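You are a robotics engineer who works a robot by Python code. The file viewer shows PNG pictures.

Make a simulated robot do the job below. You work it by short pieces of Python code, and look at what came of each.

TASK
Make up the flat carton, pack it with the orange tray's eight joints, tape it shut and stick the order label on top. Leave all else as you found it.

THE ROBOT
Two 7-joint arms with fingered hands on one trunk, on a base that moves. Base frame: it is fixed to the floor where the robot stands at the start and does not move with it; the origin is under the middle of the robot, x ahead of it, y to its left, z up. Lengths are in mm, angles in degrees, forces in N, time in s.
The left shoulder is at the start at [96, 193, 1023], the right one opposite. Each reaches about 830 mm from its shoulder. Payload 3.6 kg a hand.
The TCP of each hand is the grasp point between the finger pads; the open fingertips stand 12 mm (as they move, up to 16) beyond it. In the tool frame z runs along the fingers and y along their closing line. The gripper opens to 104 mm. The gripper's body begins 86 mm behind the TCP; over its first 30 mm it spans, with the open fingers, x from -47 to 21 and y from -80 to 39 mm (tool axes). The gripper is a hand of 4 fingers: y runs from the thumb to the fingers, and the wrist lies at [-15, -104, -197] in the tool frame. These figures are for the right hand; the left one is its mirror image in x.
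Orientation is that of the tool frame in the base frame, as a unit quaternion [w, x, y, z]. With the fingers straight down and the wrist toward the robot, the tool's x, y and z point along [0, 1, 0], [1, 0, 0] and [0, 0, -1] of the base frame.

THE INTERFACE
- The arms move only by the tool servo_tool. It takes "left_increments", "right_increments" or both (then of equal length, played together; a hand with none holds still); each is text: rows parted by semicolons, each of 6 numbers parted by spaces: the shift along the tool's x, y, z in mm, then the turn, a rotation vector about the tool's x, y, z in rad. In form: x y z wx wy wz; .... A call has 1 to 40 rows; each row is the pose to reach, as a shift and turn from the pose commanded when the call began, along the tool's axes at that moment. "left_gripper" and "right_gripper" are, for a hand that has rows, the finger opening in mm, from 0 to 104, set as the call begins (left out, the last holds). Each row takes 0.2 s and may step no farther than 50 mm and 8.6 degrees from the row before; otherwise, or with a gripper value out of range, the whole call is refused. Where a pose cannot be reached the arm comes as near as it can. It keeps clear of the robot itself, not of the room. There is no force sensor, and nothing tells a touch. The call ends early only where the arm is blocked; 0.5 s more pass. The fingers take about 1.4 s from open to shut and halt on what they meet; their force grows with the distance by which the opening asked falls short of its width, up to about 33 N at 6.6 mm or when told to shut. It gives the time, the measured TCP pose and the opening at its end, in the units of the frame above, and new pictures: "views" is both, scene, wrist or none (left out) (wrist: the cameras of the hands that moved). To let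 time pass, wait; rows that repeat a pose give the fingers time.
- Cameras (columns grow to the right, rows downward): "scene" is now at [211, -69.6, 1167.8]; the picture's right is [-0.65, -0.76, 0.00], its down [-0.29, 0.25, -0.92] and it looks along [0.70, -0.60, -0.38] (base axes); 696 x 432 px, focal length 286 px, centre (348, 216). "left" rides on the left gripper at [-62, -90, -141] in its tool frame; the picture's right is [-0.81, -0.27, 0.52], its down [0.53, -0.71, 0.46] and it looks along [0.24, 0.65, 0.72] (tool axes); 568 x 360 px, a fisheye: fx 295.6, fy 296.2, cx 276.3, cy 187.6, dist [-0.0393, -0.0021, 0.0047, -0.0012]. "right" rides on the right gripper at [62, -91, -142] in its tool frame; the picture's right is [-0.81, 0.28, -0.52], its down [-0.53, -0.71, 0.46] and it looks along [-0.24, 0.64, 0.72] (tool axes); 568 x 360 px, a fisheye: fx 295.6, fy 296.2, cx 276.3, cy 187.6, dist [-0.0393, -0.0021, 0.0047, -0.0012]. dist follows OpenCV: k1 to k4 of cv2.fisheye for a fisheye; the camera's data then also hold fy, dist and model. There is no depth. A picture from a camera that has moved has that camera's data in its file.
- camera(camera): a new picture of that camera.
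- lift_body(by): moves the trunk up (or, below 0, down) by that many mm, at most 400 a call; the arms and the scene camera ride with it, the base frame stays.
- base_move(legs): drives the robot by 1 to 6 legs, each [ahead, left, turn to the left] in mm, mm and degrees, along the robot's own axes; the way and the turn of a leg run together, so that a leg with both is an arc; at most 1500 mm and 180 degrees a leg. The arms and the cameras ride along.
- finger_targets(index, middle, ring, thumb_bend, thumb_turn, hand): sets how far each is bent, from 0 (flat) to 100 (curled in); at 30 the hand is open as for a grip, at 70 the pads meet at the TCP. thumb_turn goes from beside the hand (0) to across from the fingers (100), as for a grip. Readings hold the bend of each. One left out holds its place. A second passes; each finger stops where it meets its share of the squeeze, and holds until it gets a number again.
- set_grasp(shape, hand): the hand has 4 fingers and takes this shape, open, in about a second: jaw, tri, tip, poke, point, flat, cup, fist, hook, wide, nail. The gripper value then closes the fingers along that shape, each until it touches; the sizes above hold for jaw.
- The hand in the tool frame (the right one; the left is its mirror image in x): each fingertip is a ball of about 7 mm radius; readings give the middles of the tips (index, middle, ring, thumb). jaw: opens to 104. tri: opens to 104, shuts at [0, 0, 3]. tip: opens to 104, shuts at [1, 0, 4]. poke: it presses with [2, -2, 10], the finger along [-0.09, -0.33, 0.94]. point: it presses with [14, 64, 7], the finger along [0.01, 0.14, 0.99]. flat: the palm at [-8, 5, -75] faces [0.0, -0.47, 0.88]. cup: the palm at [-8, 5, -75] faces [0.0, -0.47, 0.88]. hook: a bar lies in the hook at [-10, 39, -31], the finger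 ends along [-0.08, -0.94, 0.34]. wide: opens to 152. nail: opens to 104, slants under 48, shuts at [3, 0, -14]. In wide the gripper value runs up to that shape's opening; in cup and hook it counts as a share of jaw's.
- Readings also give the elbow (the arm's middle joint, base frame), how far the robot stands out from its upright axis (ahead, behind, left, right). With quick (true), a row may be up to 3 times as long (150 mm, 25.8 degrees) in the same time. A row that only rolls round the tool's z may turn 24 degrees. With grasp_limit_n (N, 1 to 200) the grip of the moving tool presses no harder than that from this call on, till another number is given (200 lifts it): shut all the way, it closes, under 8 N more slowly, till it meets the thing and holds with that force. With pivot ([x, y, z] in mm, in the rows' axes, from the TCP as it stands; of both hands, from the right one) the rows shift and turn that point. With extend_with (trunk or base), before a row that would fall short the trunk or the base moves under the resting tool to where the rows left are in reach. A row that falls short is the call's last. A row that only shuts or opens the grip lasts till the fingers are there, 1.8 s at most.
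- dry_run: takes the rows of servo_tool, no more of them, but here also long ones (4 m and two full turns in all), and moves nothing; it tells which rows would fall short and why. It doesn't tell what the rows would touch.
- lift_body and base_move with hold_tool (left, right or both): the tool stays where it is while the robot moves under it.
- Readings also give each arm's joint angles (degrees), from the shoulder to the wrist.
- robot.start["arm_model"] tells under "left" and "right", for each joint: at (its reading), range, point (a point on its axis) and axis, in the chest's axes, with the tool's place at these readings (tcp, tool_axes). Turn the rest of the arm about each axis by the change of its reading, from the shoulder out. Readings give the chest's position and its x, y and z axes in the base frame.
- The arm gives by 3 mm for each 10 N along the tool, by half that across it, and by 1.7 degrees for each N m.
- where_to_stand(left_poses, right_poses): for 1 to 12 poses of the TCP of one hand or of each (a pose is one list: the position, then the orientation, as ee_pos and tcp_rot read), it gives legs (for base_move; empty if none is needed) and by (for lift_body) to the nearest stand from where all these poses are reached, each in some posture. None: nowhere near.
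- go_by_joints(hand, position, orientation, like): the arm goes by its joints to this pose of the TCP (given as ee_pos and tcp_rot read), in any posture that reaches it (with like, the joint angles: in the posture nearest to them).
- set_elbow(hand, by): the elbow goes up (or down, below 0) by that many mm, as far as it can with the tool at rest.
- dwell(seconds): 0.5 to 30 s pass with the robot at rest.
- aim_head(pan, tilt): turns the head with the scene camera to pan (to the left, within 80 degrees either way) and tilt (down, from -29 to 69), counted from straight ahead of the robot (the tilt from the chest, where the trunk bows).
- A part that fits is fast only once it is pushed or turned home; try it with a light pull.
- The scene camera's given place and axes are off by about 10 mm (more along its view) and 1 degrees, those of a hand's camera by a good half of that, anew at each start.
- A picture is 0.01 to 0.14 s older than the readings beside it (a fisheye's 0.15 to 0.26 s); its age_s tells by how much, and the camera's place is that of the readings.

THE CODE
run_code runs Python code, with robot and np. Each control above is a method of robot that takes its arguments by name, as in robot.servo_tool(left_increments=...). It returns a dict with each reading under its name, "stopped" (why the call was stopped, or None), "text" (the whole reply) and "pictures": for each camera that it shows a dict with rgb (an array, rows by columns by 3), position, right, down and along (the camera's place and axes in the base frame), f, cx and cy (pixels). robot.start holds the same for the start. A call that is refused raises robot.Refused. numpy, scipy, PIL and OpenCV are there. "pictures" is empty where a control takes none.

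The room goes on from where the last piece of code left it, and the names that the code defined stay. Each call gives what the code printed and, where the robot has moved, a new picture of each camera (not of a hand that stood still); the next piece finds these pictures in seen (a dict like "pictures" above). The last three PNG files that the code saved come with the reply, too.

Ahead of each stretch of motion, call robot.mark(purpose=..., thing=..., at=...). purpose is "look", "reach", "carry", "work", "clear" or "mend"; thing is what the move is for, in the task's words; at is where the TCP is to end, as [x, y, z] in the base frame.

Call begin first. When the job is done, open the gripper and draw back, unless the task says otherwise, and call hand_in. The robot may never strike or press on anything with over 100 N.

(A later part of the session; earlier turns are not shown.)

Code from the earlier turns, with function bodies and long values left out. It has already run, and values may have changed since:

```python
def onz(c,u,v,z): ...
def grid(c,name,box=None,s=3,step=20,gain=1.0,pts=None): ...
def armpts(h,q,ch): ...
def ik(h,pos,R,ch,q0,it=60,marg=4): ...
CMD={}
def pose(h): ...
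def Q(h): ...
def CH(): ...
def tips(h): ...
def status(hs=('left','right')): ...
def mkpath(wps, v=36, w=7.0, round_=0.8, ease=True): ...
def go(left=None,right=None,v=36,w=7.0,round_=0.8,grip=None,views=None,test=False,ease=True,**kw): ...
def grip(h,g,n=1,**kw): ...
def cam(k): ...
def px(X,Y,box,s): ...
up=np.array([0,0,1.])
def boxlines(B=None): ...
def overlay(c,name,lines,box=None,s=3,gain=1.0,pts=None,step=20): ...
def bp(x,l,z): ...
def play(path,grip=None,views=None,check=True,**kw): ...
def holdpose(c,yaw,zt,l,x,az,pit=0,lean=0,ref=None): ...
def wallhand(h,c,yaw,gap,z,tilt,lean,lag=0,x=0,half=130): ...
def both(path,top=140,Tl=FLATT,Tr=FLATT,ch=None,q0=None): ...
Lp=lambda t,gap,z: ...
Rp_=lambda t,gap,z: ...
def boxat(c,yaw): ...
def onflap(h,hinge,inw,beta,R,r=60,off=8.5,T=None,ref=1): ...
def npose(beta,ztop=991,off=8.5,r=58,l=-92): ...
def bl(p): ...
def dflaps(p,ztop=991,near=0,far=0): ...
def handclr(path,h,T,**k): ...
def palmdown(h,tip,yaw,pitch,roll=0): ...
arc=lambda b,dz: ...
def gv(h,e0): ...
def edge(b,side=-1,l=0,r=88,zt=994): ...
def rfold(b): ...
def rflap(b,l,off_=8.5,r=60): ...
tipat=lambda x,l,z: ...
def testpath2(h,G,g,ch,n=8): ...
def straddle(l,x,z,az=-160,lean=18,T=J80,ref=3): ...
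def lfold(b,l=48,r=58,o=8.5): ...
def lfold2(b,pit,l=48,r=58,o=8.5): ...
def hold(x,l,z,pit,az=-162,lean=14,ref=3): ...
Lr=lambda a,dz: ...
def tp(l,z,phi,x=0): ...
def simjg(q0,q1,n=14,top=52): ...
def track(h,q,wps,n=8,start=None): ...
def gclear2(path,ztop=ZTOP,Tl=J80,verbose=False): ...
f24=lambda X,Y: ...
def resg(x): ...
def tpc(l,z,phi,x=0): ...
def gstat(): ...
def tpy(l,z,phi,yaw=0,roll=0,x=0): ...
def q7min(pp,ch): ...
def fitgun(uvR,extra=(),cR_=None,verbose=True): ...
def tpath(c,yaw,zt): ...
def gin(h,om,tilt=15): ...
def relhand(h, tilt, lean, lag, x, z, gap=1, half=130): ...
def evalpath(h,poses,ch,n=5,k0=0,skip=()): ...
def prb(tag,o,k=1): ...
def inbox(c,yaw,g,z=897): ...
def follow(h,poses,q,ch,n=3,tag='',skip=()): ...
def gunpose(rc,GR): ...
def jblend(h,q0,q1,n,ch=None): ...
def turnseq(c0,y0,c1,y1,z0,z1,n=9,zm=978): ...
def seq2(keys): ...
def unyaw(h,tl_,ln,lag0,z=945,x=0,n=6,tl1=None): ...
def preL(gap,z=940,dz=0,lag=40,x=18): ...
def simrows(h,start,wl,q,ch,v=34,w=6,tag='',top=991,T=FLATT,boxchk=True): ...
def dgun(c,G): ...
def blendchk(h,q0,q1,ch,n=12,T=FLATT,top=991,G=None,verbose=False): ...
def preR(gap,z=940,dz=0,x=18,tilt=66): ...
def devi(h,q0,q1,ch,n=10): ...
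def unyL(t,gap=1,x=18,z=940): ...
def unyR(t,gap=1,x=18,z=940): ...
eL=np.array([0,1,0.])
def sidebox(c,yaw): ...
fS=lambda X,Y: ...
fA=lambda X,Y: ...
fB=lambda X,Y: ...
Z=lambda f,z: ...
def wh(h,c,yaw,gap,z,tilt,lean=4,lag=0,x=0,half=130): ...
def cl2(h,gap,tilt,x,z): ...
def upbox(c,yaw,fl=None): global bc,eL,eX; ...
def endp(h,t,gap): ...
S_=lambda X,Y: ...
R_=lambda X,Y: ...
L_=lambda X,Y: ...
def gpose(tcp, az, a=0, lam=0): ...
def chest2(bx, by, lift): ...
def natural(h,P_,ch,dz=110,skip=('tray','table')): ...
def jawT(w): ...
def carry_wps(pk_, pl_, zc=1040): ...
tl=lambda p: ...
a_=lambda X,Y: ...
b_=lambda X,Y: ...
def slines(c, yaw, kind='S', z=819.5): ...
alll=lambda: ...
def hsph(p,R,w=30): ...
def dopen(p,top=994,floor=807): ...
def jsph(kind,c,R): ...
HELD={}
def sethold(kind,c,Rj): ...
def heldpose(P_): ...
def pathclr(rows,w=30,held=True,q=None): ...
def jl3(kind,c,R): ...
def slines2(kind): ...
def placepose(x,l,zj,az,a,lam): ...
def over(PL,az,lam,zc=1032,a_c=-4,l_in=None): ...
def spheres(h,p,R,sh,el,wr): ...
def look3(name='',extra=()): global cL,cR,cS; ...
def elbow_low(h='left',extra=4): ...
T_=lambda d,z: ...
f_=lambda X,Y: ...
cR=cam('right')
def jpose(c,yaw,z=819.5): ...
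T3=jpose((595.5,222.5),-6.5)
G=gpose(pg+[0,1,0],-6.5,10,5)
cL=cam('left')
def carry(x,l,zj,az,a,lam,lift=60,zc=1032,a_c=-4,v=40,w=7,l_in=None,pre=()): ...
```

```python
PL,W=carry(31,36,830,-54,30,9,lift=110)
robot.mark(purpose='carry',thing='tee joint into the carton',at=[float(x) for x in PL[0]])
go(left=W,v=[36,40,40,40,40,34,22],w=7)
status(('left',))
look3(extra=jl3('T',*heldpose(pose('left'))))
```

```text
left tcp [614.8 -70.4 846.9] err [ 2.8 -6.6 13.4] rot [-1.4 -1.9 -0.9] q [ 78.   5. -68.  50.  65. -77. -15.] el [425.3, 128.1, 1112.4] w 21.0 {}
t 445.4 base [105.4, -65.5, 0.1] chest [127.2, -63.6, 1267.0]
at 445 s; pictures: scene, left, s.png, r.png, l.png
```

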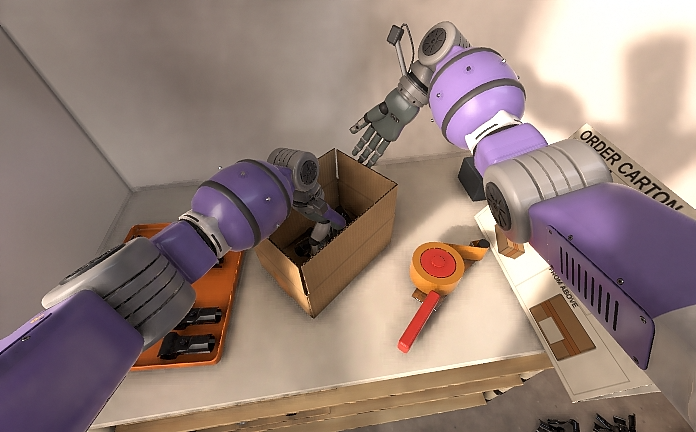

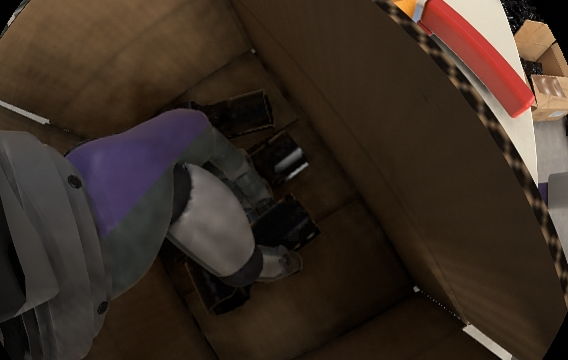

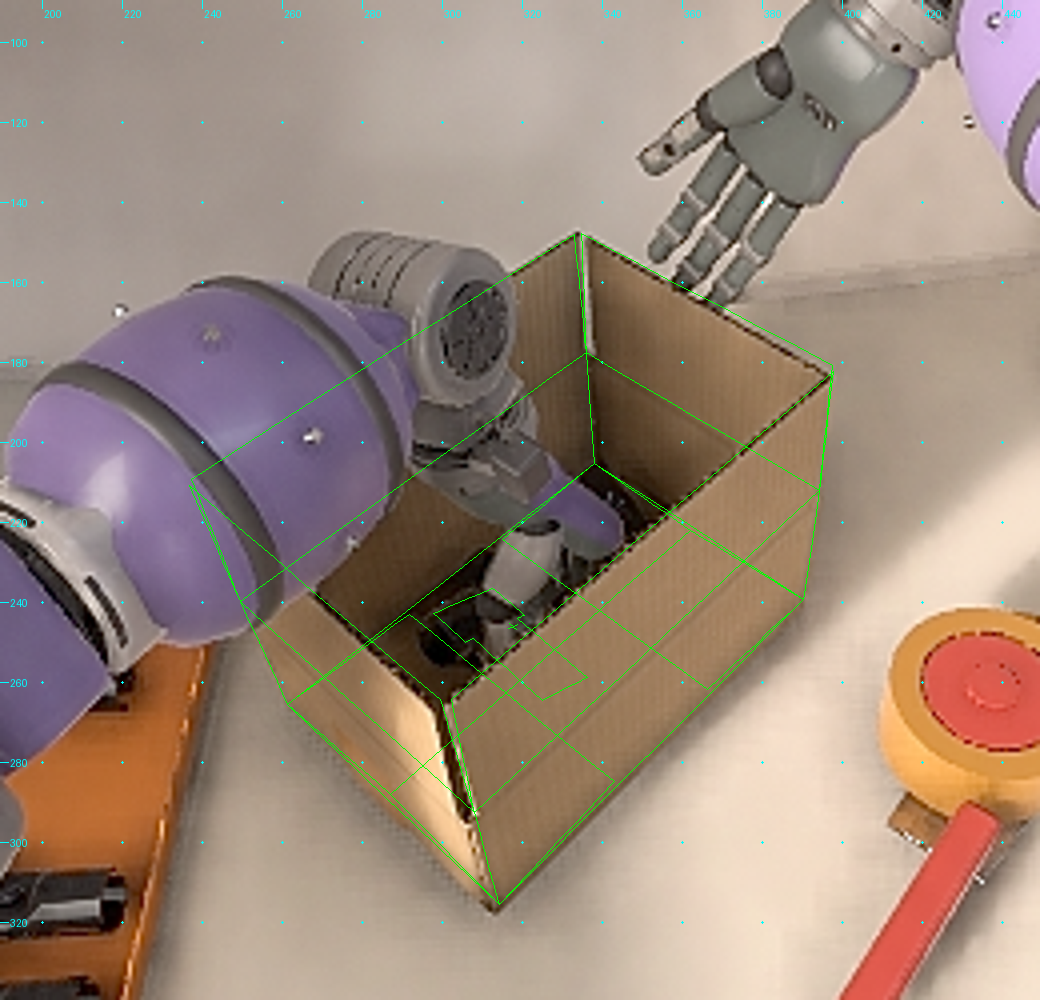

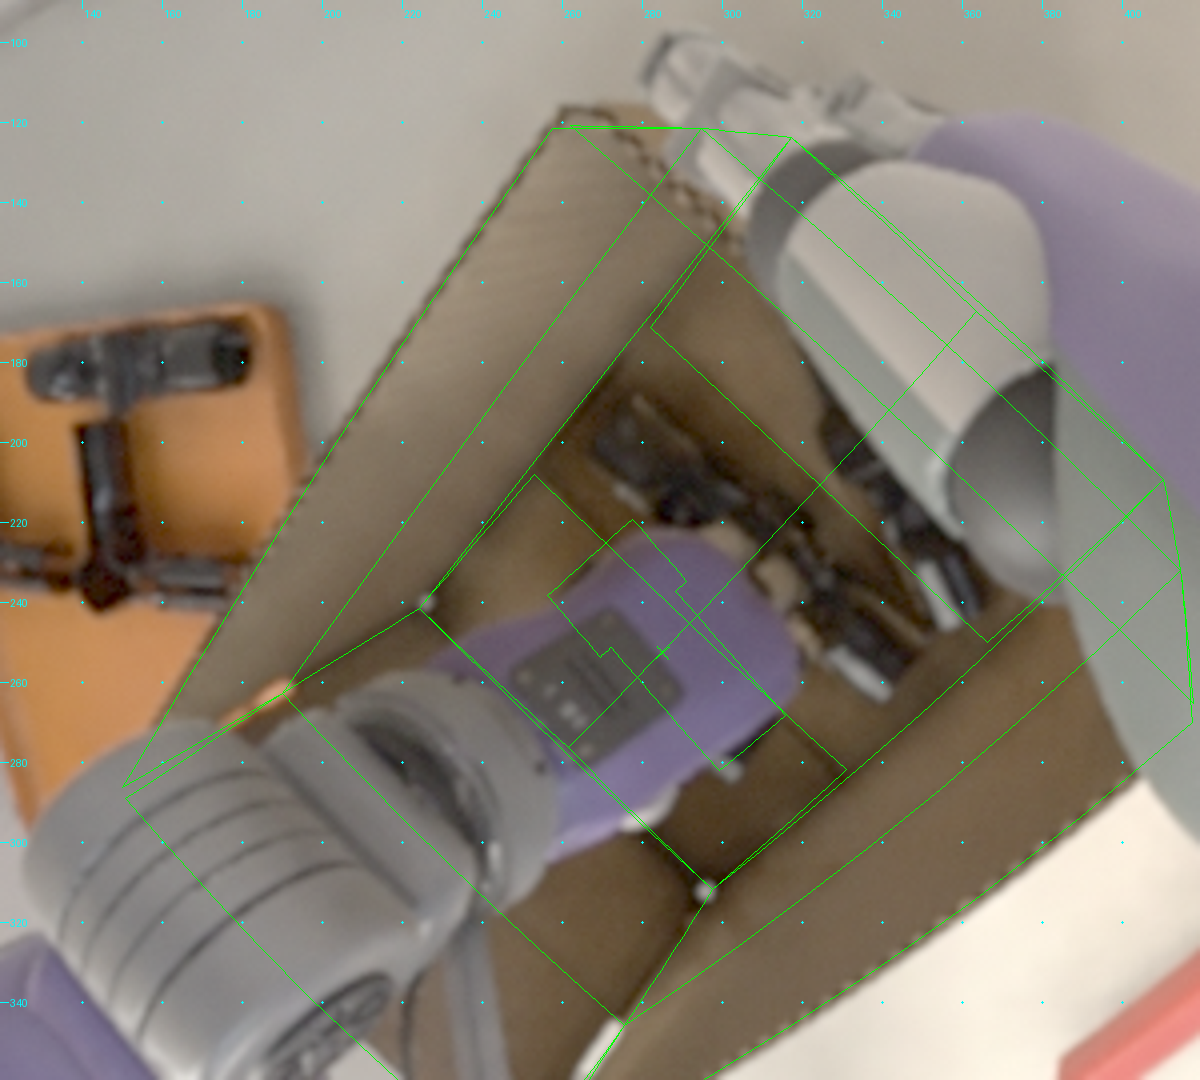

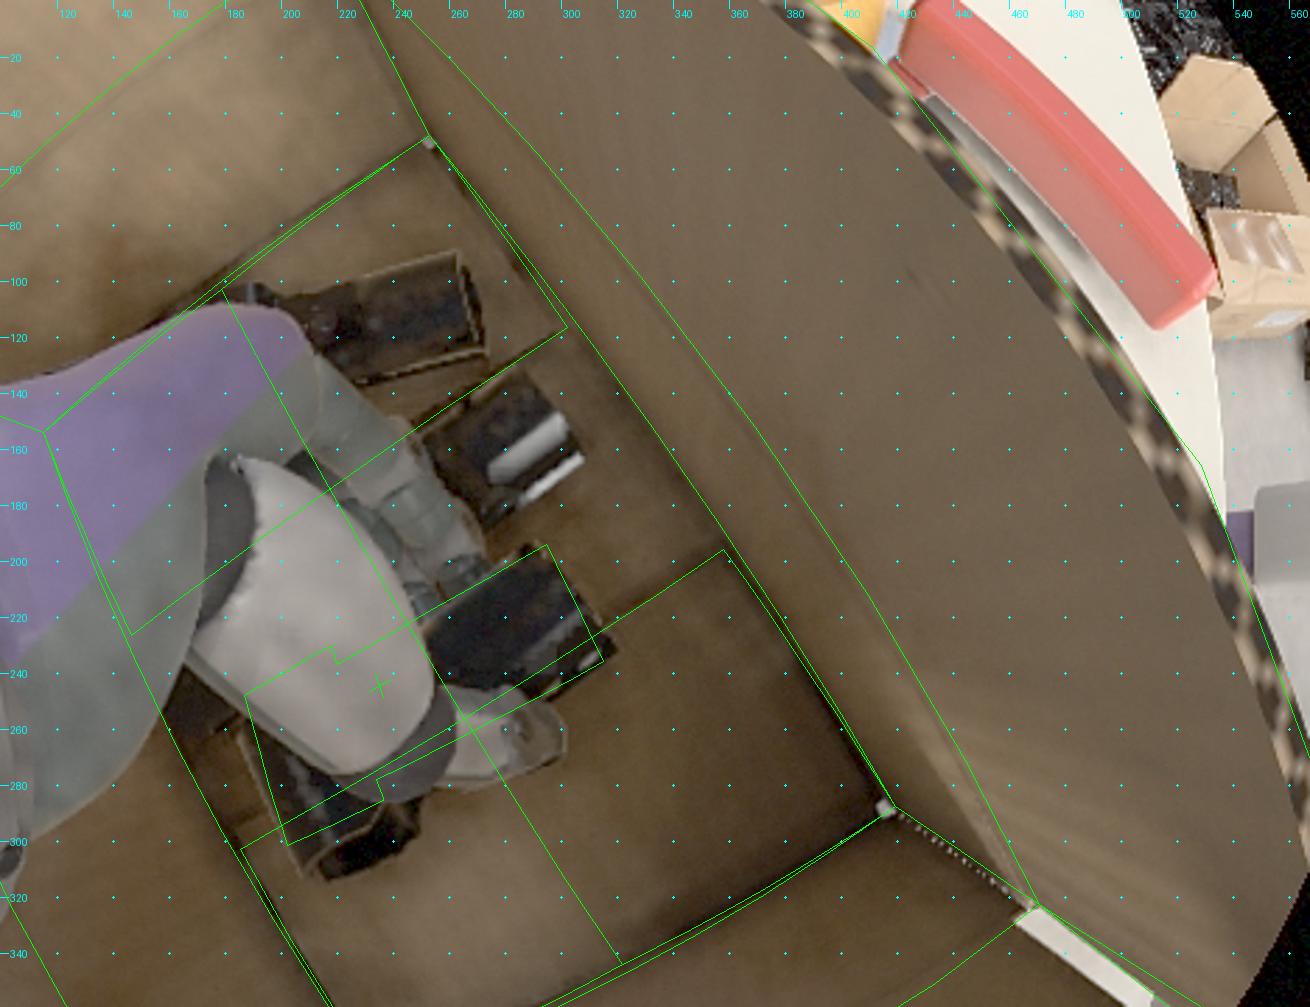

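```python
print(bl(pose('left')[0]),[bl(t) for t in tips('left')])
robot.mark(purpose='clear',thing='tee joint in the carton',at=[float(x) for x in PL[0]+up*14])
P1=(PL[0]+up*14+eL*2,PL[1])
play({'left':[P1,P1]},grip={'left':36})
status(('left',))
look3()
```

```text
[-20.  31. 847.] [array([-27.,  17., 837.]), array([-12.,  20., 836.]), array([  5.,  19., 841.]), array([-24.,  53., 855.])]
left tcp [610.8 -62.6 850.2] err [ 0.1 -0.4  2.7] rot [-0.2 -0.4 -0.4] q [ 78.   6. -68.  52.  65. -80. -14.] el [422.6, 133.0, 1111.3] w 33.6 {}
t 446.4 base [105.5, -65.5, 0.1] chest [130.5, -63.6, 1266.1]
at 447 s; pictures: scene, left, s.png, r.png, l.png
```

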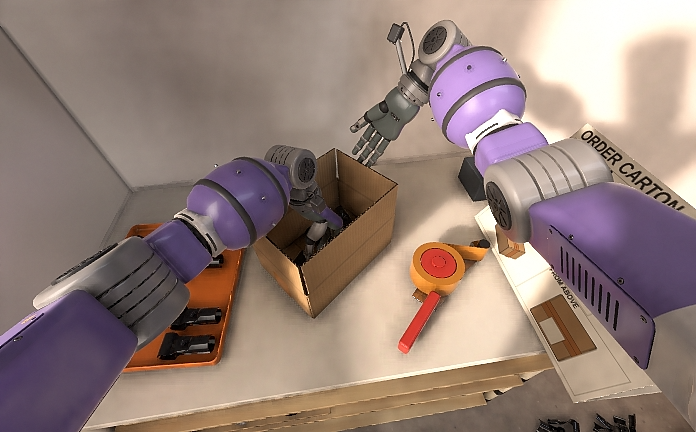

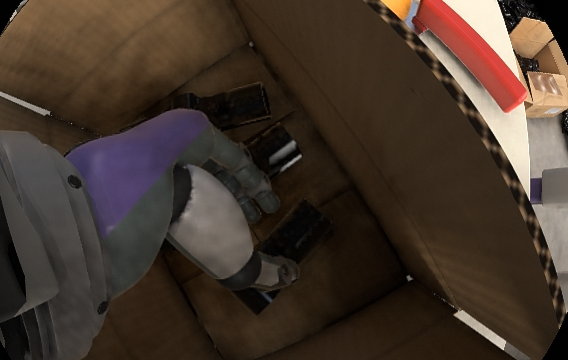

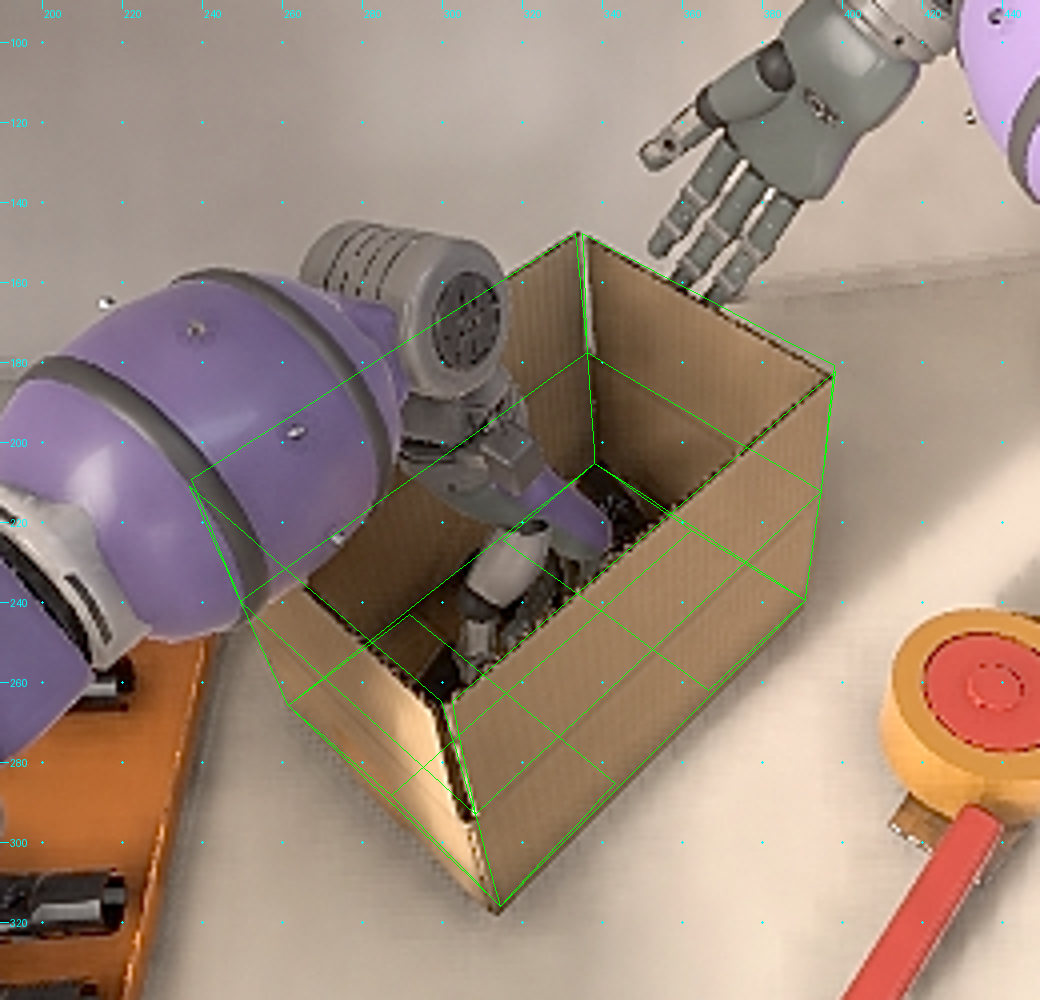

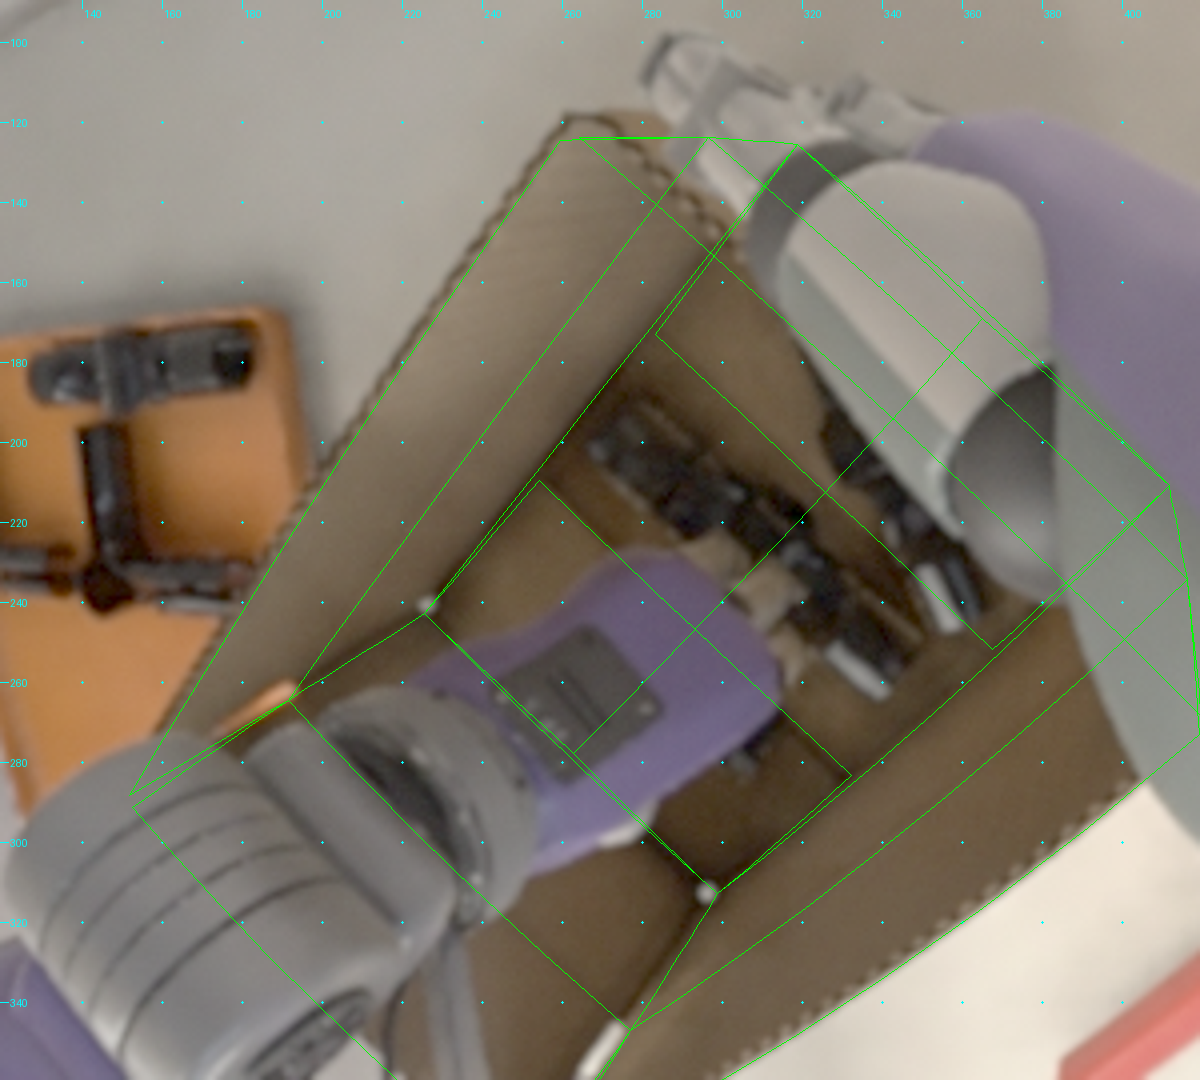

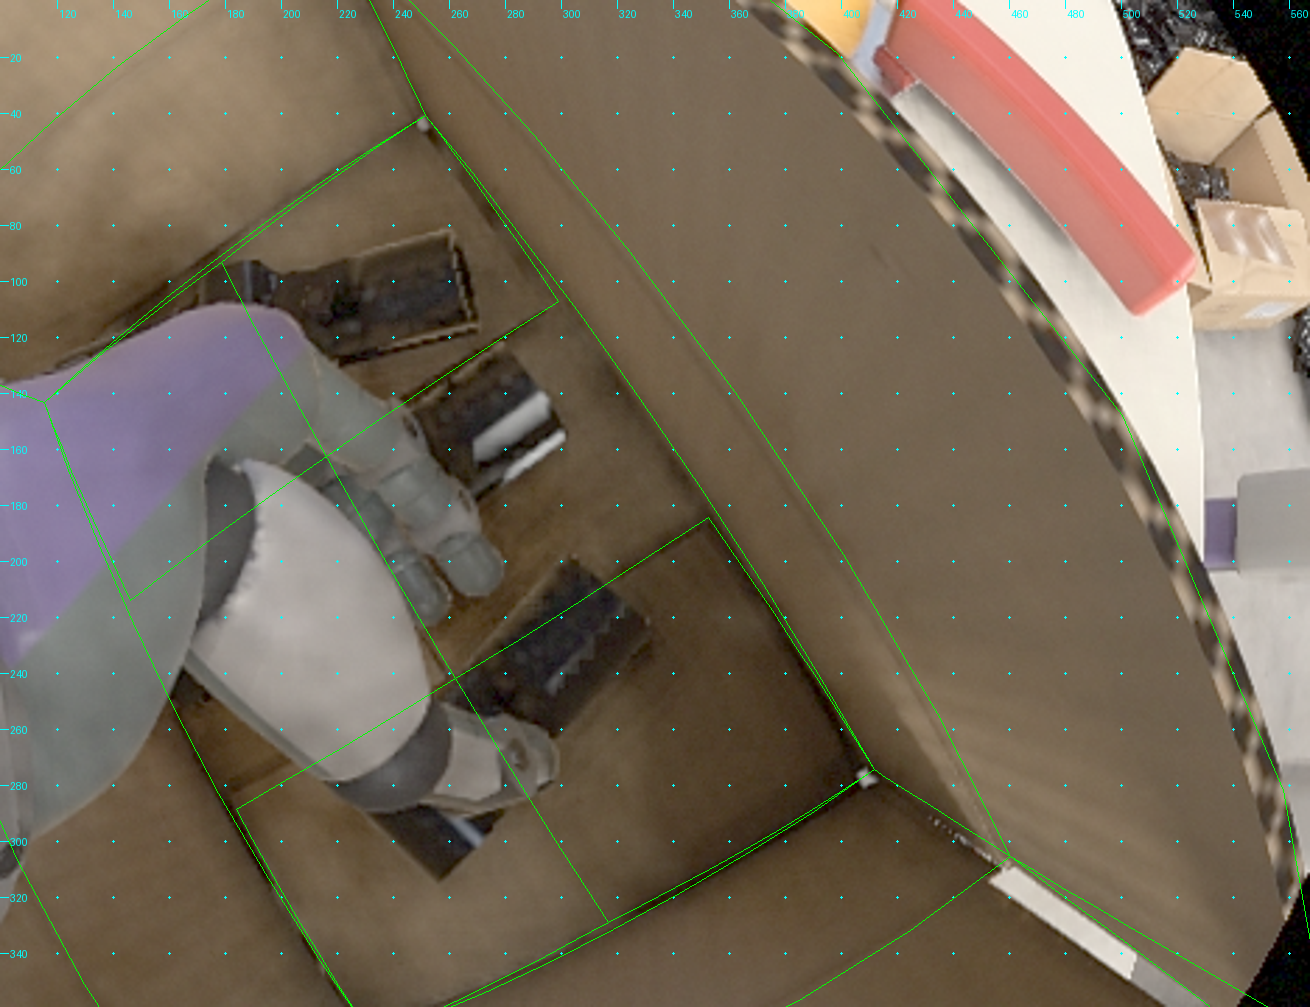

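```python
B=(100,0);s=2.8
for n,(X,Y,z) in dict(Ta=(570,558,826),Tb=(652,625,826),Th=(442,880,835),Th2=(497,825,835),Th3=(372,815,835),S2a=(505,350,826),S2b=(566,436,826),S1a=(450,232,826),S1b=(478,328,826),S1bolt=(342,305,840)).items():
    print(n,bl(onz(cL,*px(X,Y,B,s),z)))
B=(120,90);s=4
for n,(X,Y,z) in dict(S2far1=(632,398,826),S2far2=(585,450,826),S2n1=(920,645,826),S2n2=(878,698,826),S1n1=(985,610,826),S1n2=(937,630,826)).items():
    print(n,bl(onz(cR,*px(X,Y,B,s),z)))
cS=cam('scene');grid(cR,'r.png',(60,130,230,300),6,gain=1.5)
print(robot.start['arm_model']['left'] if 0 else [j['range'] for j in robot.start['arm_model']['left']['joints']] if 'joints' in robot.start['arm_model']['left'] else robot.start['arm_model']['left'].keys())
```

```text
Ta [-48.  31. 826.]
Tb [-57.  57. 826.]
Th [ 25.  86. 835.]
Th2 [  4.  80. 835.]
Th3 [ 32.  62. 835.]
S2a [-64. -28. 826.]
S2b [-65.   3. 826.]
S1a [-71. -69. 826.]
S1b [-61. -38. 826.]
S1bolt [-33. -61. 840.]
S2far1 [ 75. -24. 826.]
S2far2 [ 76.   5. 826.]
S2n1 [-63. -30. 826.]
S2n2 [-66.  -4. 826.]
S1n1 [-70. -57. 826.]
S1n2 [-63. -39. 826.]
dict_keys(['at', 'range', 'point', 'axis', 'slides', 'tcp', 'tool_axes'])
at 447 s; pictures: r.png
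```

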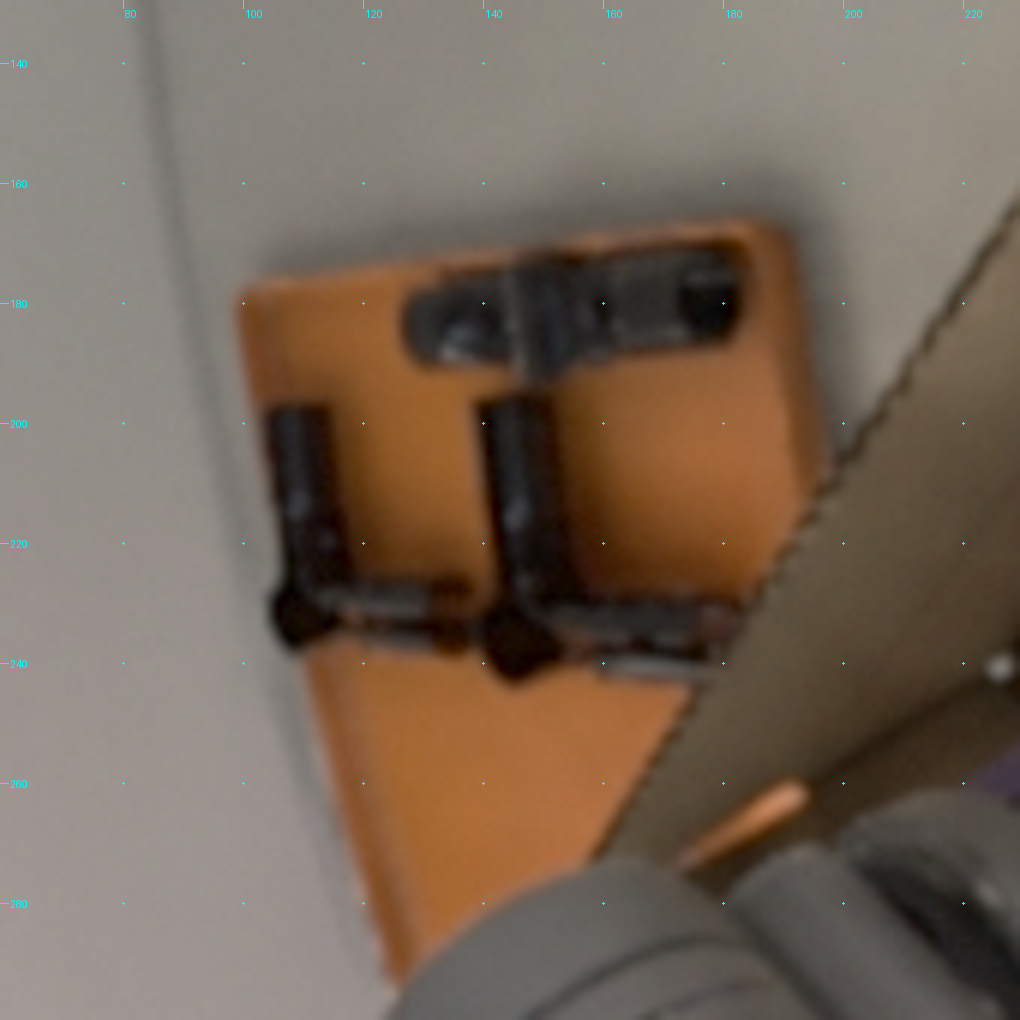

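```python
B=(60,130);s=6
for n,(X,Y,z) in dict(Lbc=(520,640,826),LbB=(513,397,826),Lac=(303,615,826),LaB=(300,405,826),LaA=(465,612,826),S3c=(545,320,822),S3e=(712,298,822)).items():
    print(n,np.round(onz(cR,*px(X,Y,B,s),z)))
def back(G,PL,az,lam,zc=1022,a_c=-4,extra=()):
    O=over(PL,az,lam,zc=zc,a_c=a_c)[::-1]
    return [O[1],O[2],O[3]]+list(extra)+[G]
G=gpose((658,188,915),-6,18,0)
W=back(G,PL,-54,9,extra=[gpose((575,140,985),-25,4,4)])
path=go(left=W,v=40,test=True);pathclr(path['left'],44,held=False)
for a,l,z in((30,92,850),(36,92,850),(42,92,850),(36,92,860),(42,95,850)):
    P_=gpose(bp(12,l,z),-54,a,0);q,e=ik('left',*P_,CH(),Q('left'),it=60,marg=1);print(a,l,z,end=' ');pathclr([P_],30,held=False,q=q)
```

```text
Lbc [674. 261. 826.]
LbB [756. 229. 826.]
Lac [691. 403. 826.]
LaB [772. 362. 826.]
LaA [685. 289. 826.]
S3c [778. 208. 822.]
S3e [771. 131. 822.]
pred left 16 rows err 0.3 marg 27 q [ 69.  41. -50.  81.  53. -79.  22.] {'lwall': (51, 'fore', 10)}
dry: every row is in reach
left fingertips at the last pose, as now bent (base frame): [[680.0, 179.0, 905.0], [684.0, 195.0, 906.0], [683.0, 211.0, 911.0], [632.0, 190.0, 922.0]]
16 rows marg 27 {'hand': (9, 'h10', 8), 'arm': (30, 'fore', 0), 'right': (109, 2), 'lwall': (51, 'fore', 10), 'sill': (76, 'fore', 10)} [ 69.  41. -50.  81.  53. -79.  22.]
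30 92 850 1 rows marg 35 {'hand': (8, 'h15', 0), 'arm': (37, 'fore', 0), 'right': (174, 0), 'lwall': (226, 'fore', 0), 'sill': (231, 'fore', 0)} [ 75.  18. -71.  71.  59. -80.  -6.]
36 92 850 1 rows marg 31 {'hand': (9, 'h15', 0), 'arm': (28, 'fore', 0), 'right': (164, 0), 'lwall': (251, 'fore', 0), 'sill': (259, 'fore', 0)} [ 78.  13. -72.  64.  59. -84.  -7.]
42 92 850 1 rows marg 27 {'hand': (10, 'h15', 0), 'arm': (25, 'fore', 0), 'right': (142, 0), 'lwall': (280, 'fore', 0), 'sill': (284, 'upper', 0)} [ 80.   8. -74.  55.  60. -88.  -9.]
36 92 860 1 rows marg 30 {'hand': (9, 'h15', 0), 'arm': (36, 'fore', 0), 'right': (164, 0), 'lwall': (248, 'fore', 0), 'sill': (258, 'fore', 0)} [ 78.  14. -72.  65.  60. -85.  -6.]
42 95 850 1 rows marg 27 {'hand': (7, 'h15', 0), 'arm': (25, 'fore', 0), 'right': (145, 0), 'lwall': (276, 'fore', 0), 'sill': (281, 'upper', 0)} [ 79.   9. -74.  56.  60. -88.  -9.]
at 447 s; pictures: scene
```

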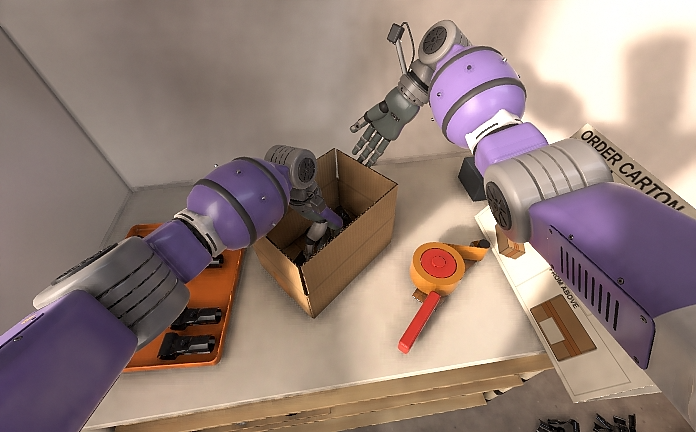

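```python
G=gpose((662,192,912),-8,18,0)
W=back(G,PL,-54,9,zc=1030,extra=[gpose((585,150,995),-25,4,4)])
path=mkpath({'left':W},40,7);pathclr(path['left'],46,held=False)
robot.mark(purpose='reach',thing='corner joint in the orange tray',at=[662,195,824])
play(path,grip={'left':45})
status(('left',))
cS=cam('scene');cL=cam('left');cR=cam('right')
grid(cL,'l.png',(130,40,450,360),3.5,gain=1.5);overlay(cR,'r.png',boxlines(),(190,130,400,350),5,gain=2.0);grid(cS,'s.png',(60,160,280,340),5,gain=1.4)
```

```text
17 rows marg 26 {'hand': (15, 'h10', 9), 'arm': (29, 'fore', 0), 'right': (109, 2), 'lwall': (50, 'fore', 11), 'sill': (79, 'fore', 11)} [ 69.  41. -50.  79.  54. -78.  19.]
left tcp [662.  189.4 913.5] err [ 0.  -2.6  1.5] rot [-0.1  0.  -0.3] q [ 69.  41. -49.  80.  54. -78.  18.] el [356.9, 317.6, 1118.7] w 45.8 {}
t 450.7 base [105.5, -65.5, 0.1] chest [130.9, -63.5, 1266.4]
at 451 s; pictures: scene, left, l.png, r.png, s.png
```

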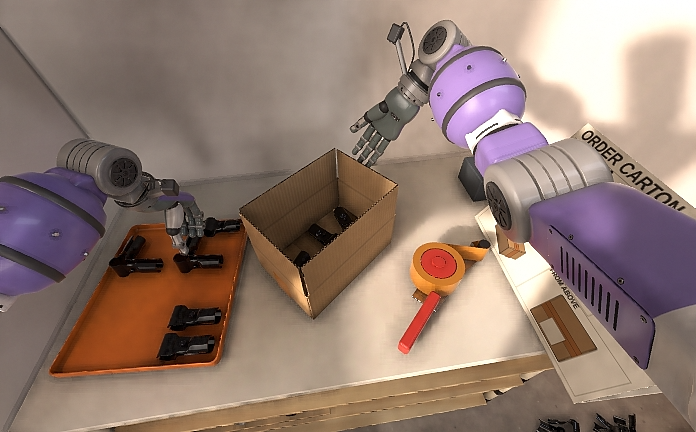

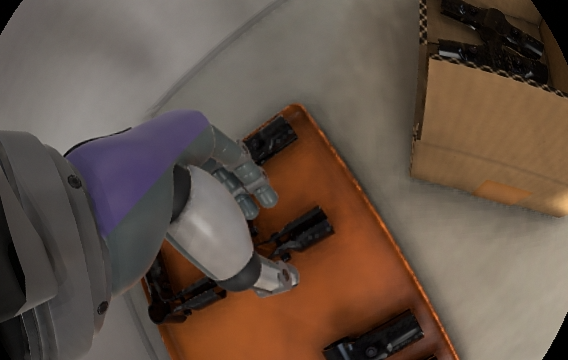

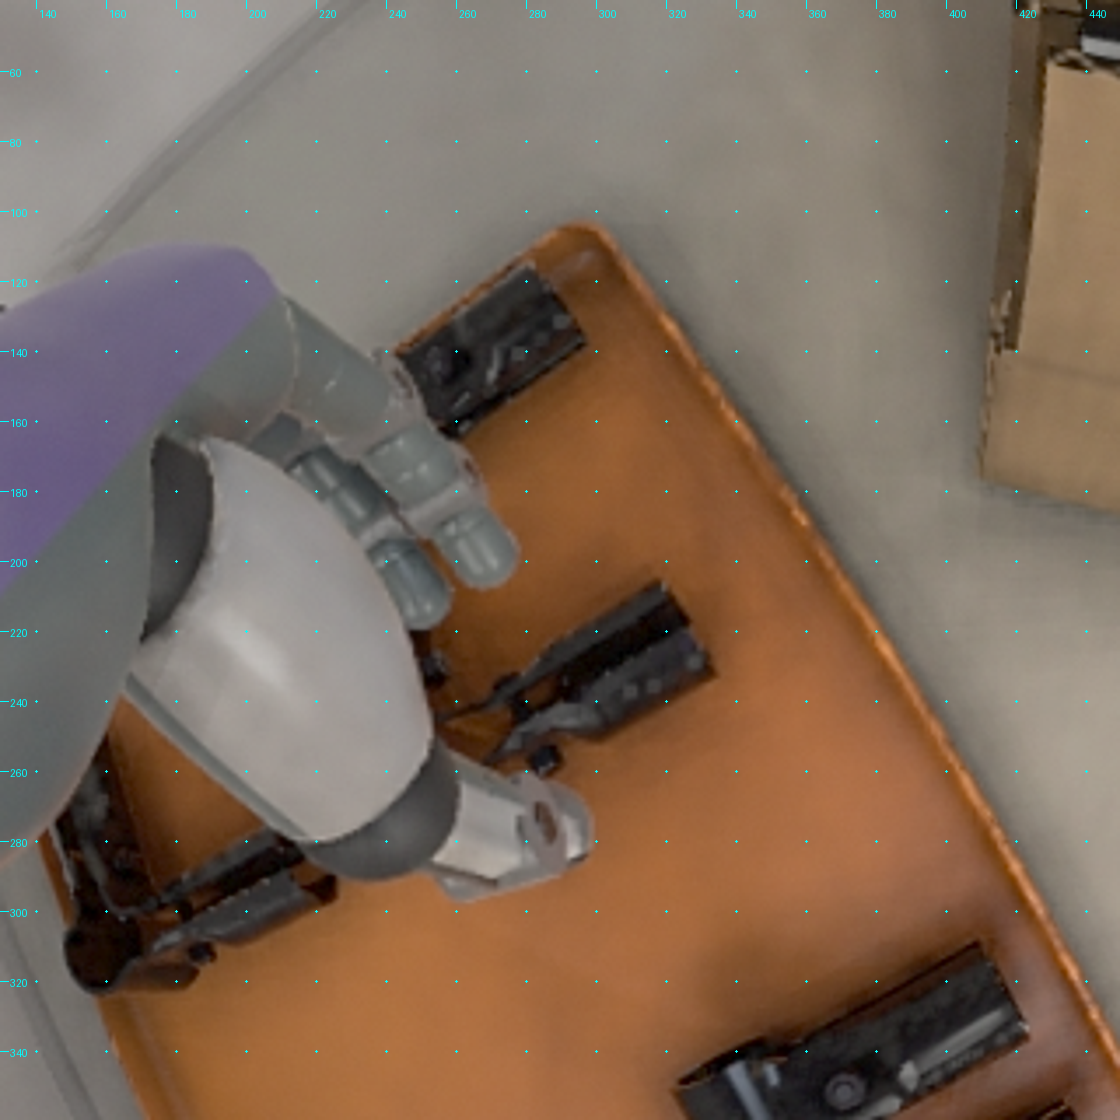

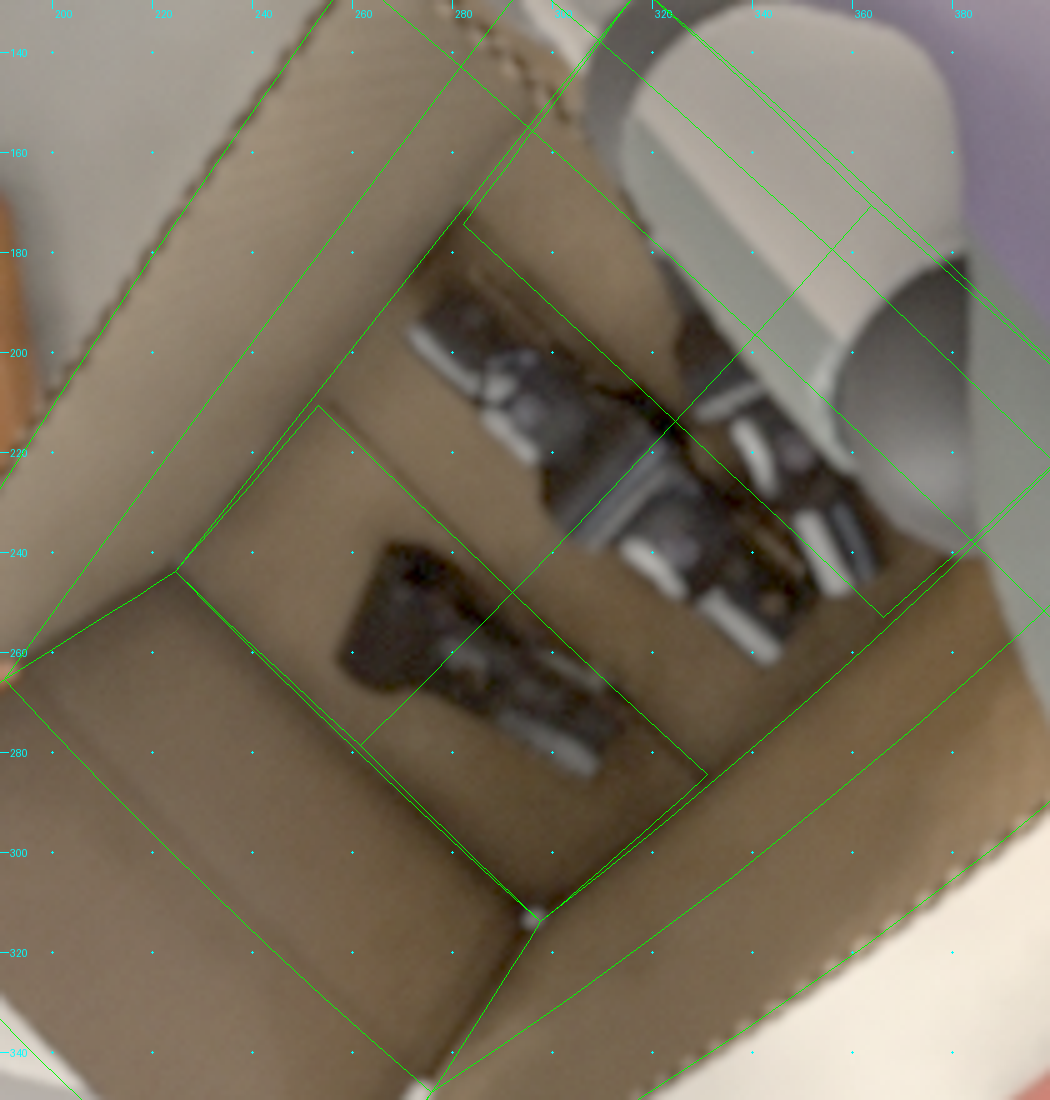

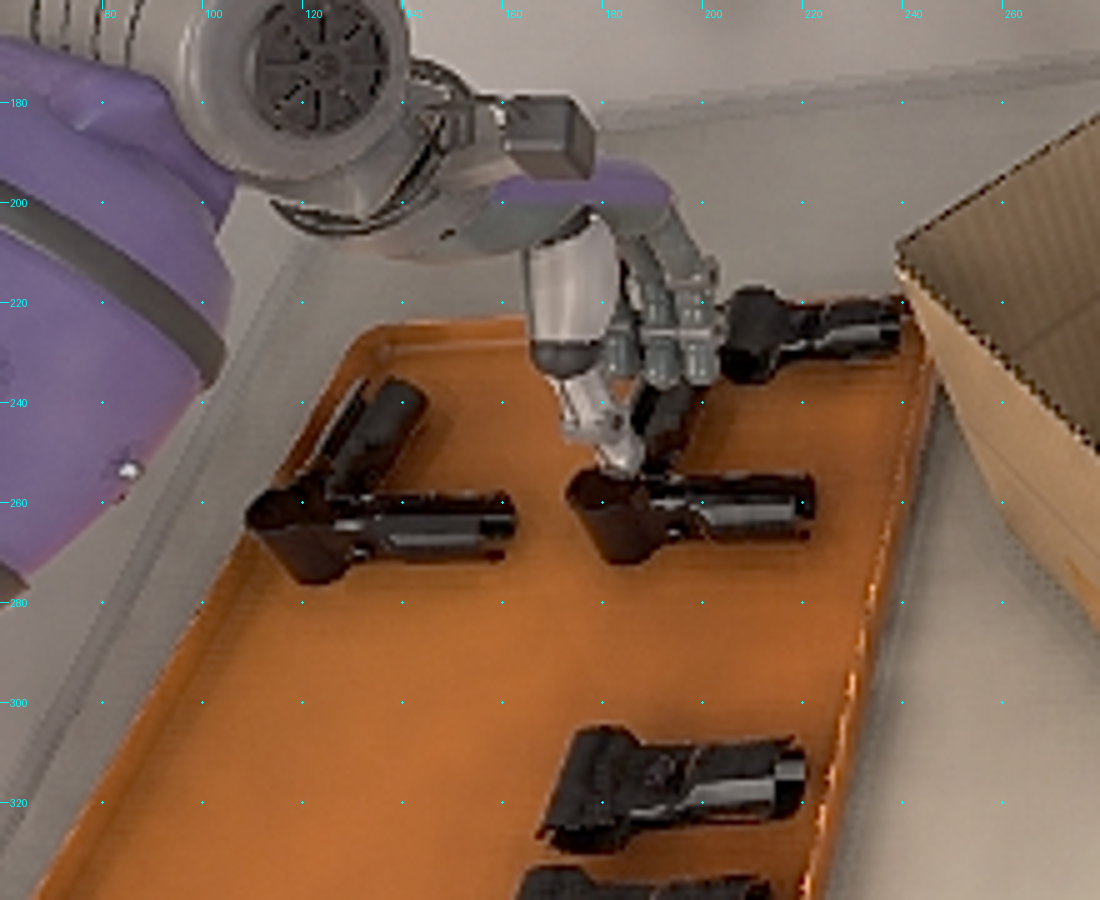

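```python
B=(130,40);s=3.5
for n,(X,Y,z) in dict(Aa=(662,580,824),Ab=(717,672,824),bolt=(545,760,824),bolt2=(505,685,824),Lac=(100,955,846),S3a=(527,262,822),S3b=(587,338,822),T2a=(977,942,822),T2b=(1030,1035,822),T2bolt=(843,1090,838)).items():
    print(n,np.round(onz(cL,*px(X,Y,B,s),z),1))
B=(60,160);s=5
for n,(X,Y,z) in dict(Lbtop=(597,487,846),Lbend=(812,500,824),Latop=(275,508,846),Laend=(512,522,824),LaB=(405,400,824)).items():
    print(n,np.round(onz(cS,*px(X,Y,B,s),z),1))
B=(190,130);s=5
for n,(X,Y,z) in dict(h1=(392,542,826),h2=(338,660,826),e1=(630,712,826),e2=(595,778,826),S2f=(430,300,826),S2n=(795,630,826),S1n=(862,580,826),S1h=(715,370,826)).items():
    print(n,bl(onz(cR,*px(X,Y,B,s),z)))
Lb=jpose((666,247),-8,824)
overlay(cL,'l.png',jl3('L',*Lb),(130,40,450,360),3.5,gain=1.5);overlay(cS,'s.png',jl3('L',*Lb),(60,160,280,340),5,gain=1.4)
```

```text
Aa [680.3 165.7 824. ]
Ab [651.5 168.7 824. ]
bolt [661.4 220.6 824. ]
bolt2 [685.4 218.1 824. ]
Lac [689.6 382.5 846. ]
S3a [786.5 138.3 822. ]
S3b [751.9 139.8 822. ]
T2a [552.9 156.4 822. ]
T2b [522.6 159.  822. ]
T2bolt [543.5 202.1 838. ]
Lbtop [673.7 246.8 846. ]
Lbend [664.3 160.  824. ]
Latop [690.1 386.9 846. ]
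Laend [678.7 294.7 824. ]
LaB [763.7 364.9 824. ]
h1 [ 38.  44. 826.]
h2 [ 25.  91. 826.]
e1 [-51.  30. 826.]
e2 [-59.  56. 826.]
S2f [ 76. -24. 826.]
S2n [-67. -27. 826.]
S1n [-70. -52. 826.]
S1h [  2. -67. 826.]
at 451 s; pictures: l.png, s.png
```

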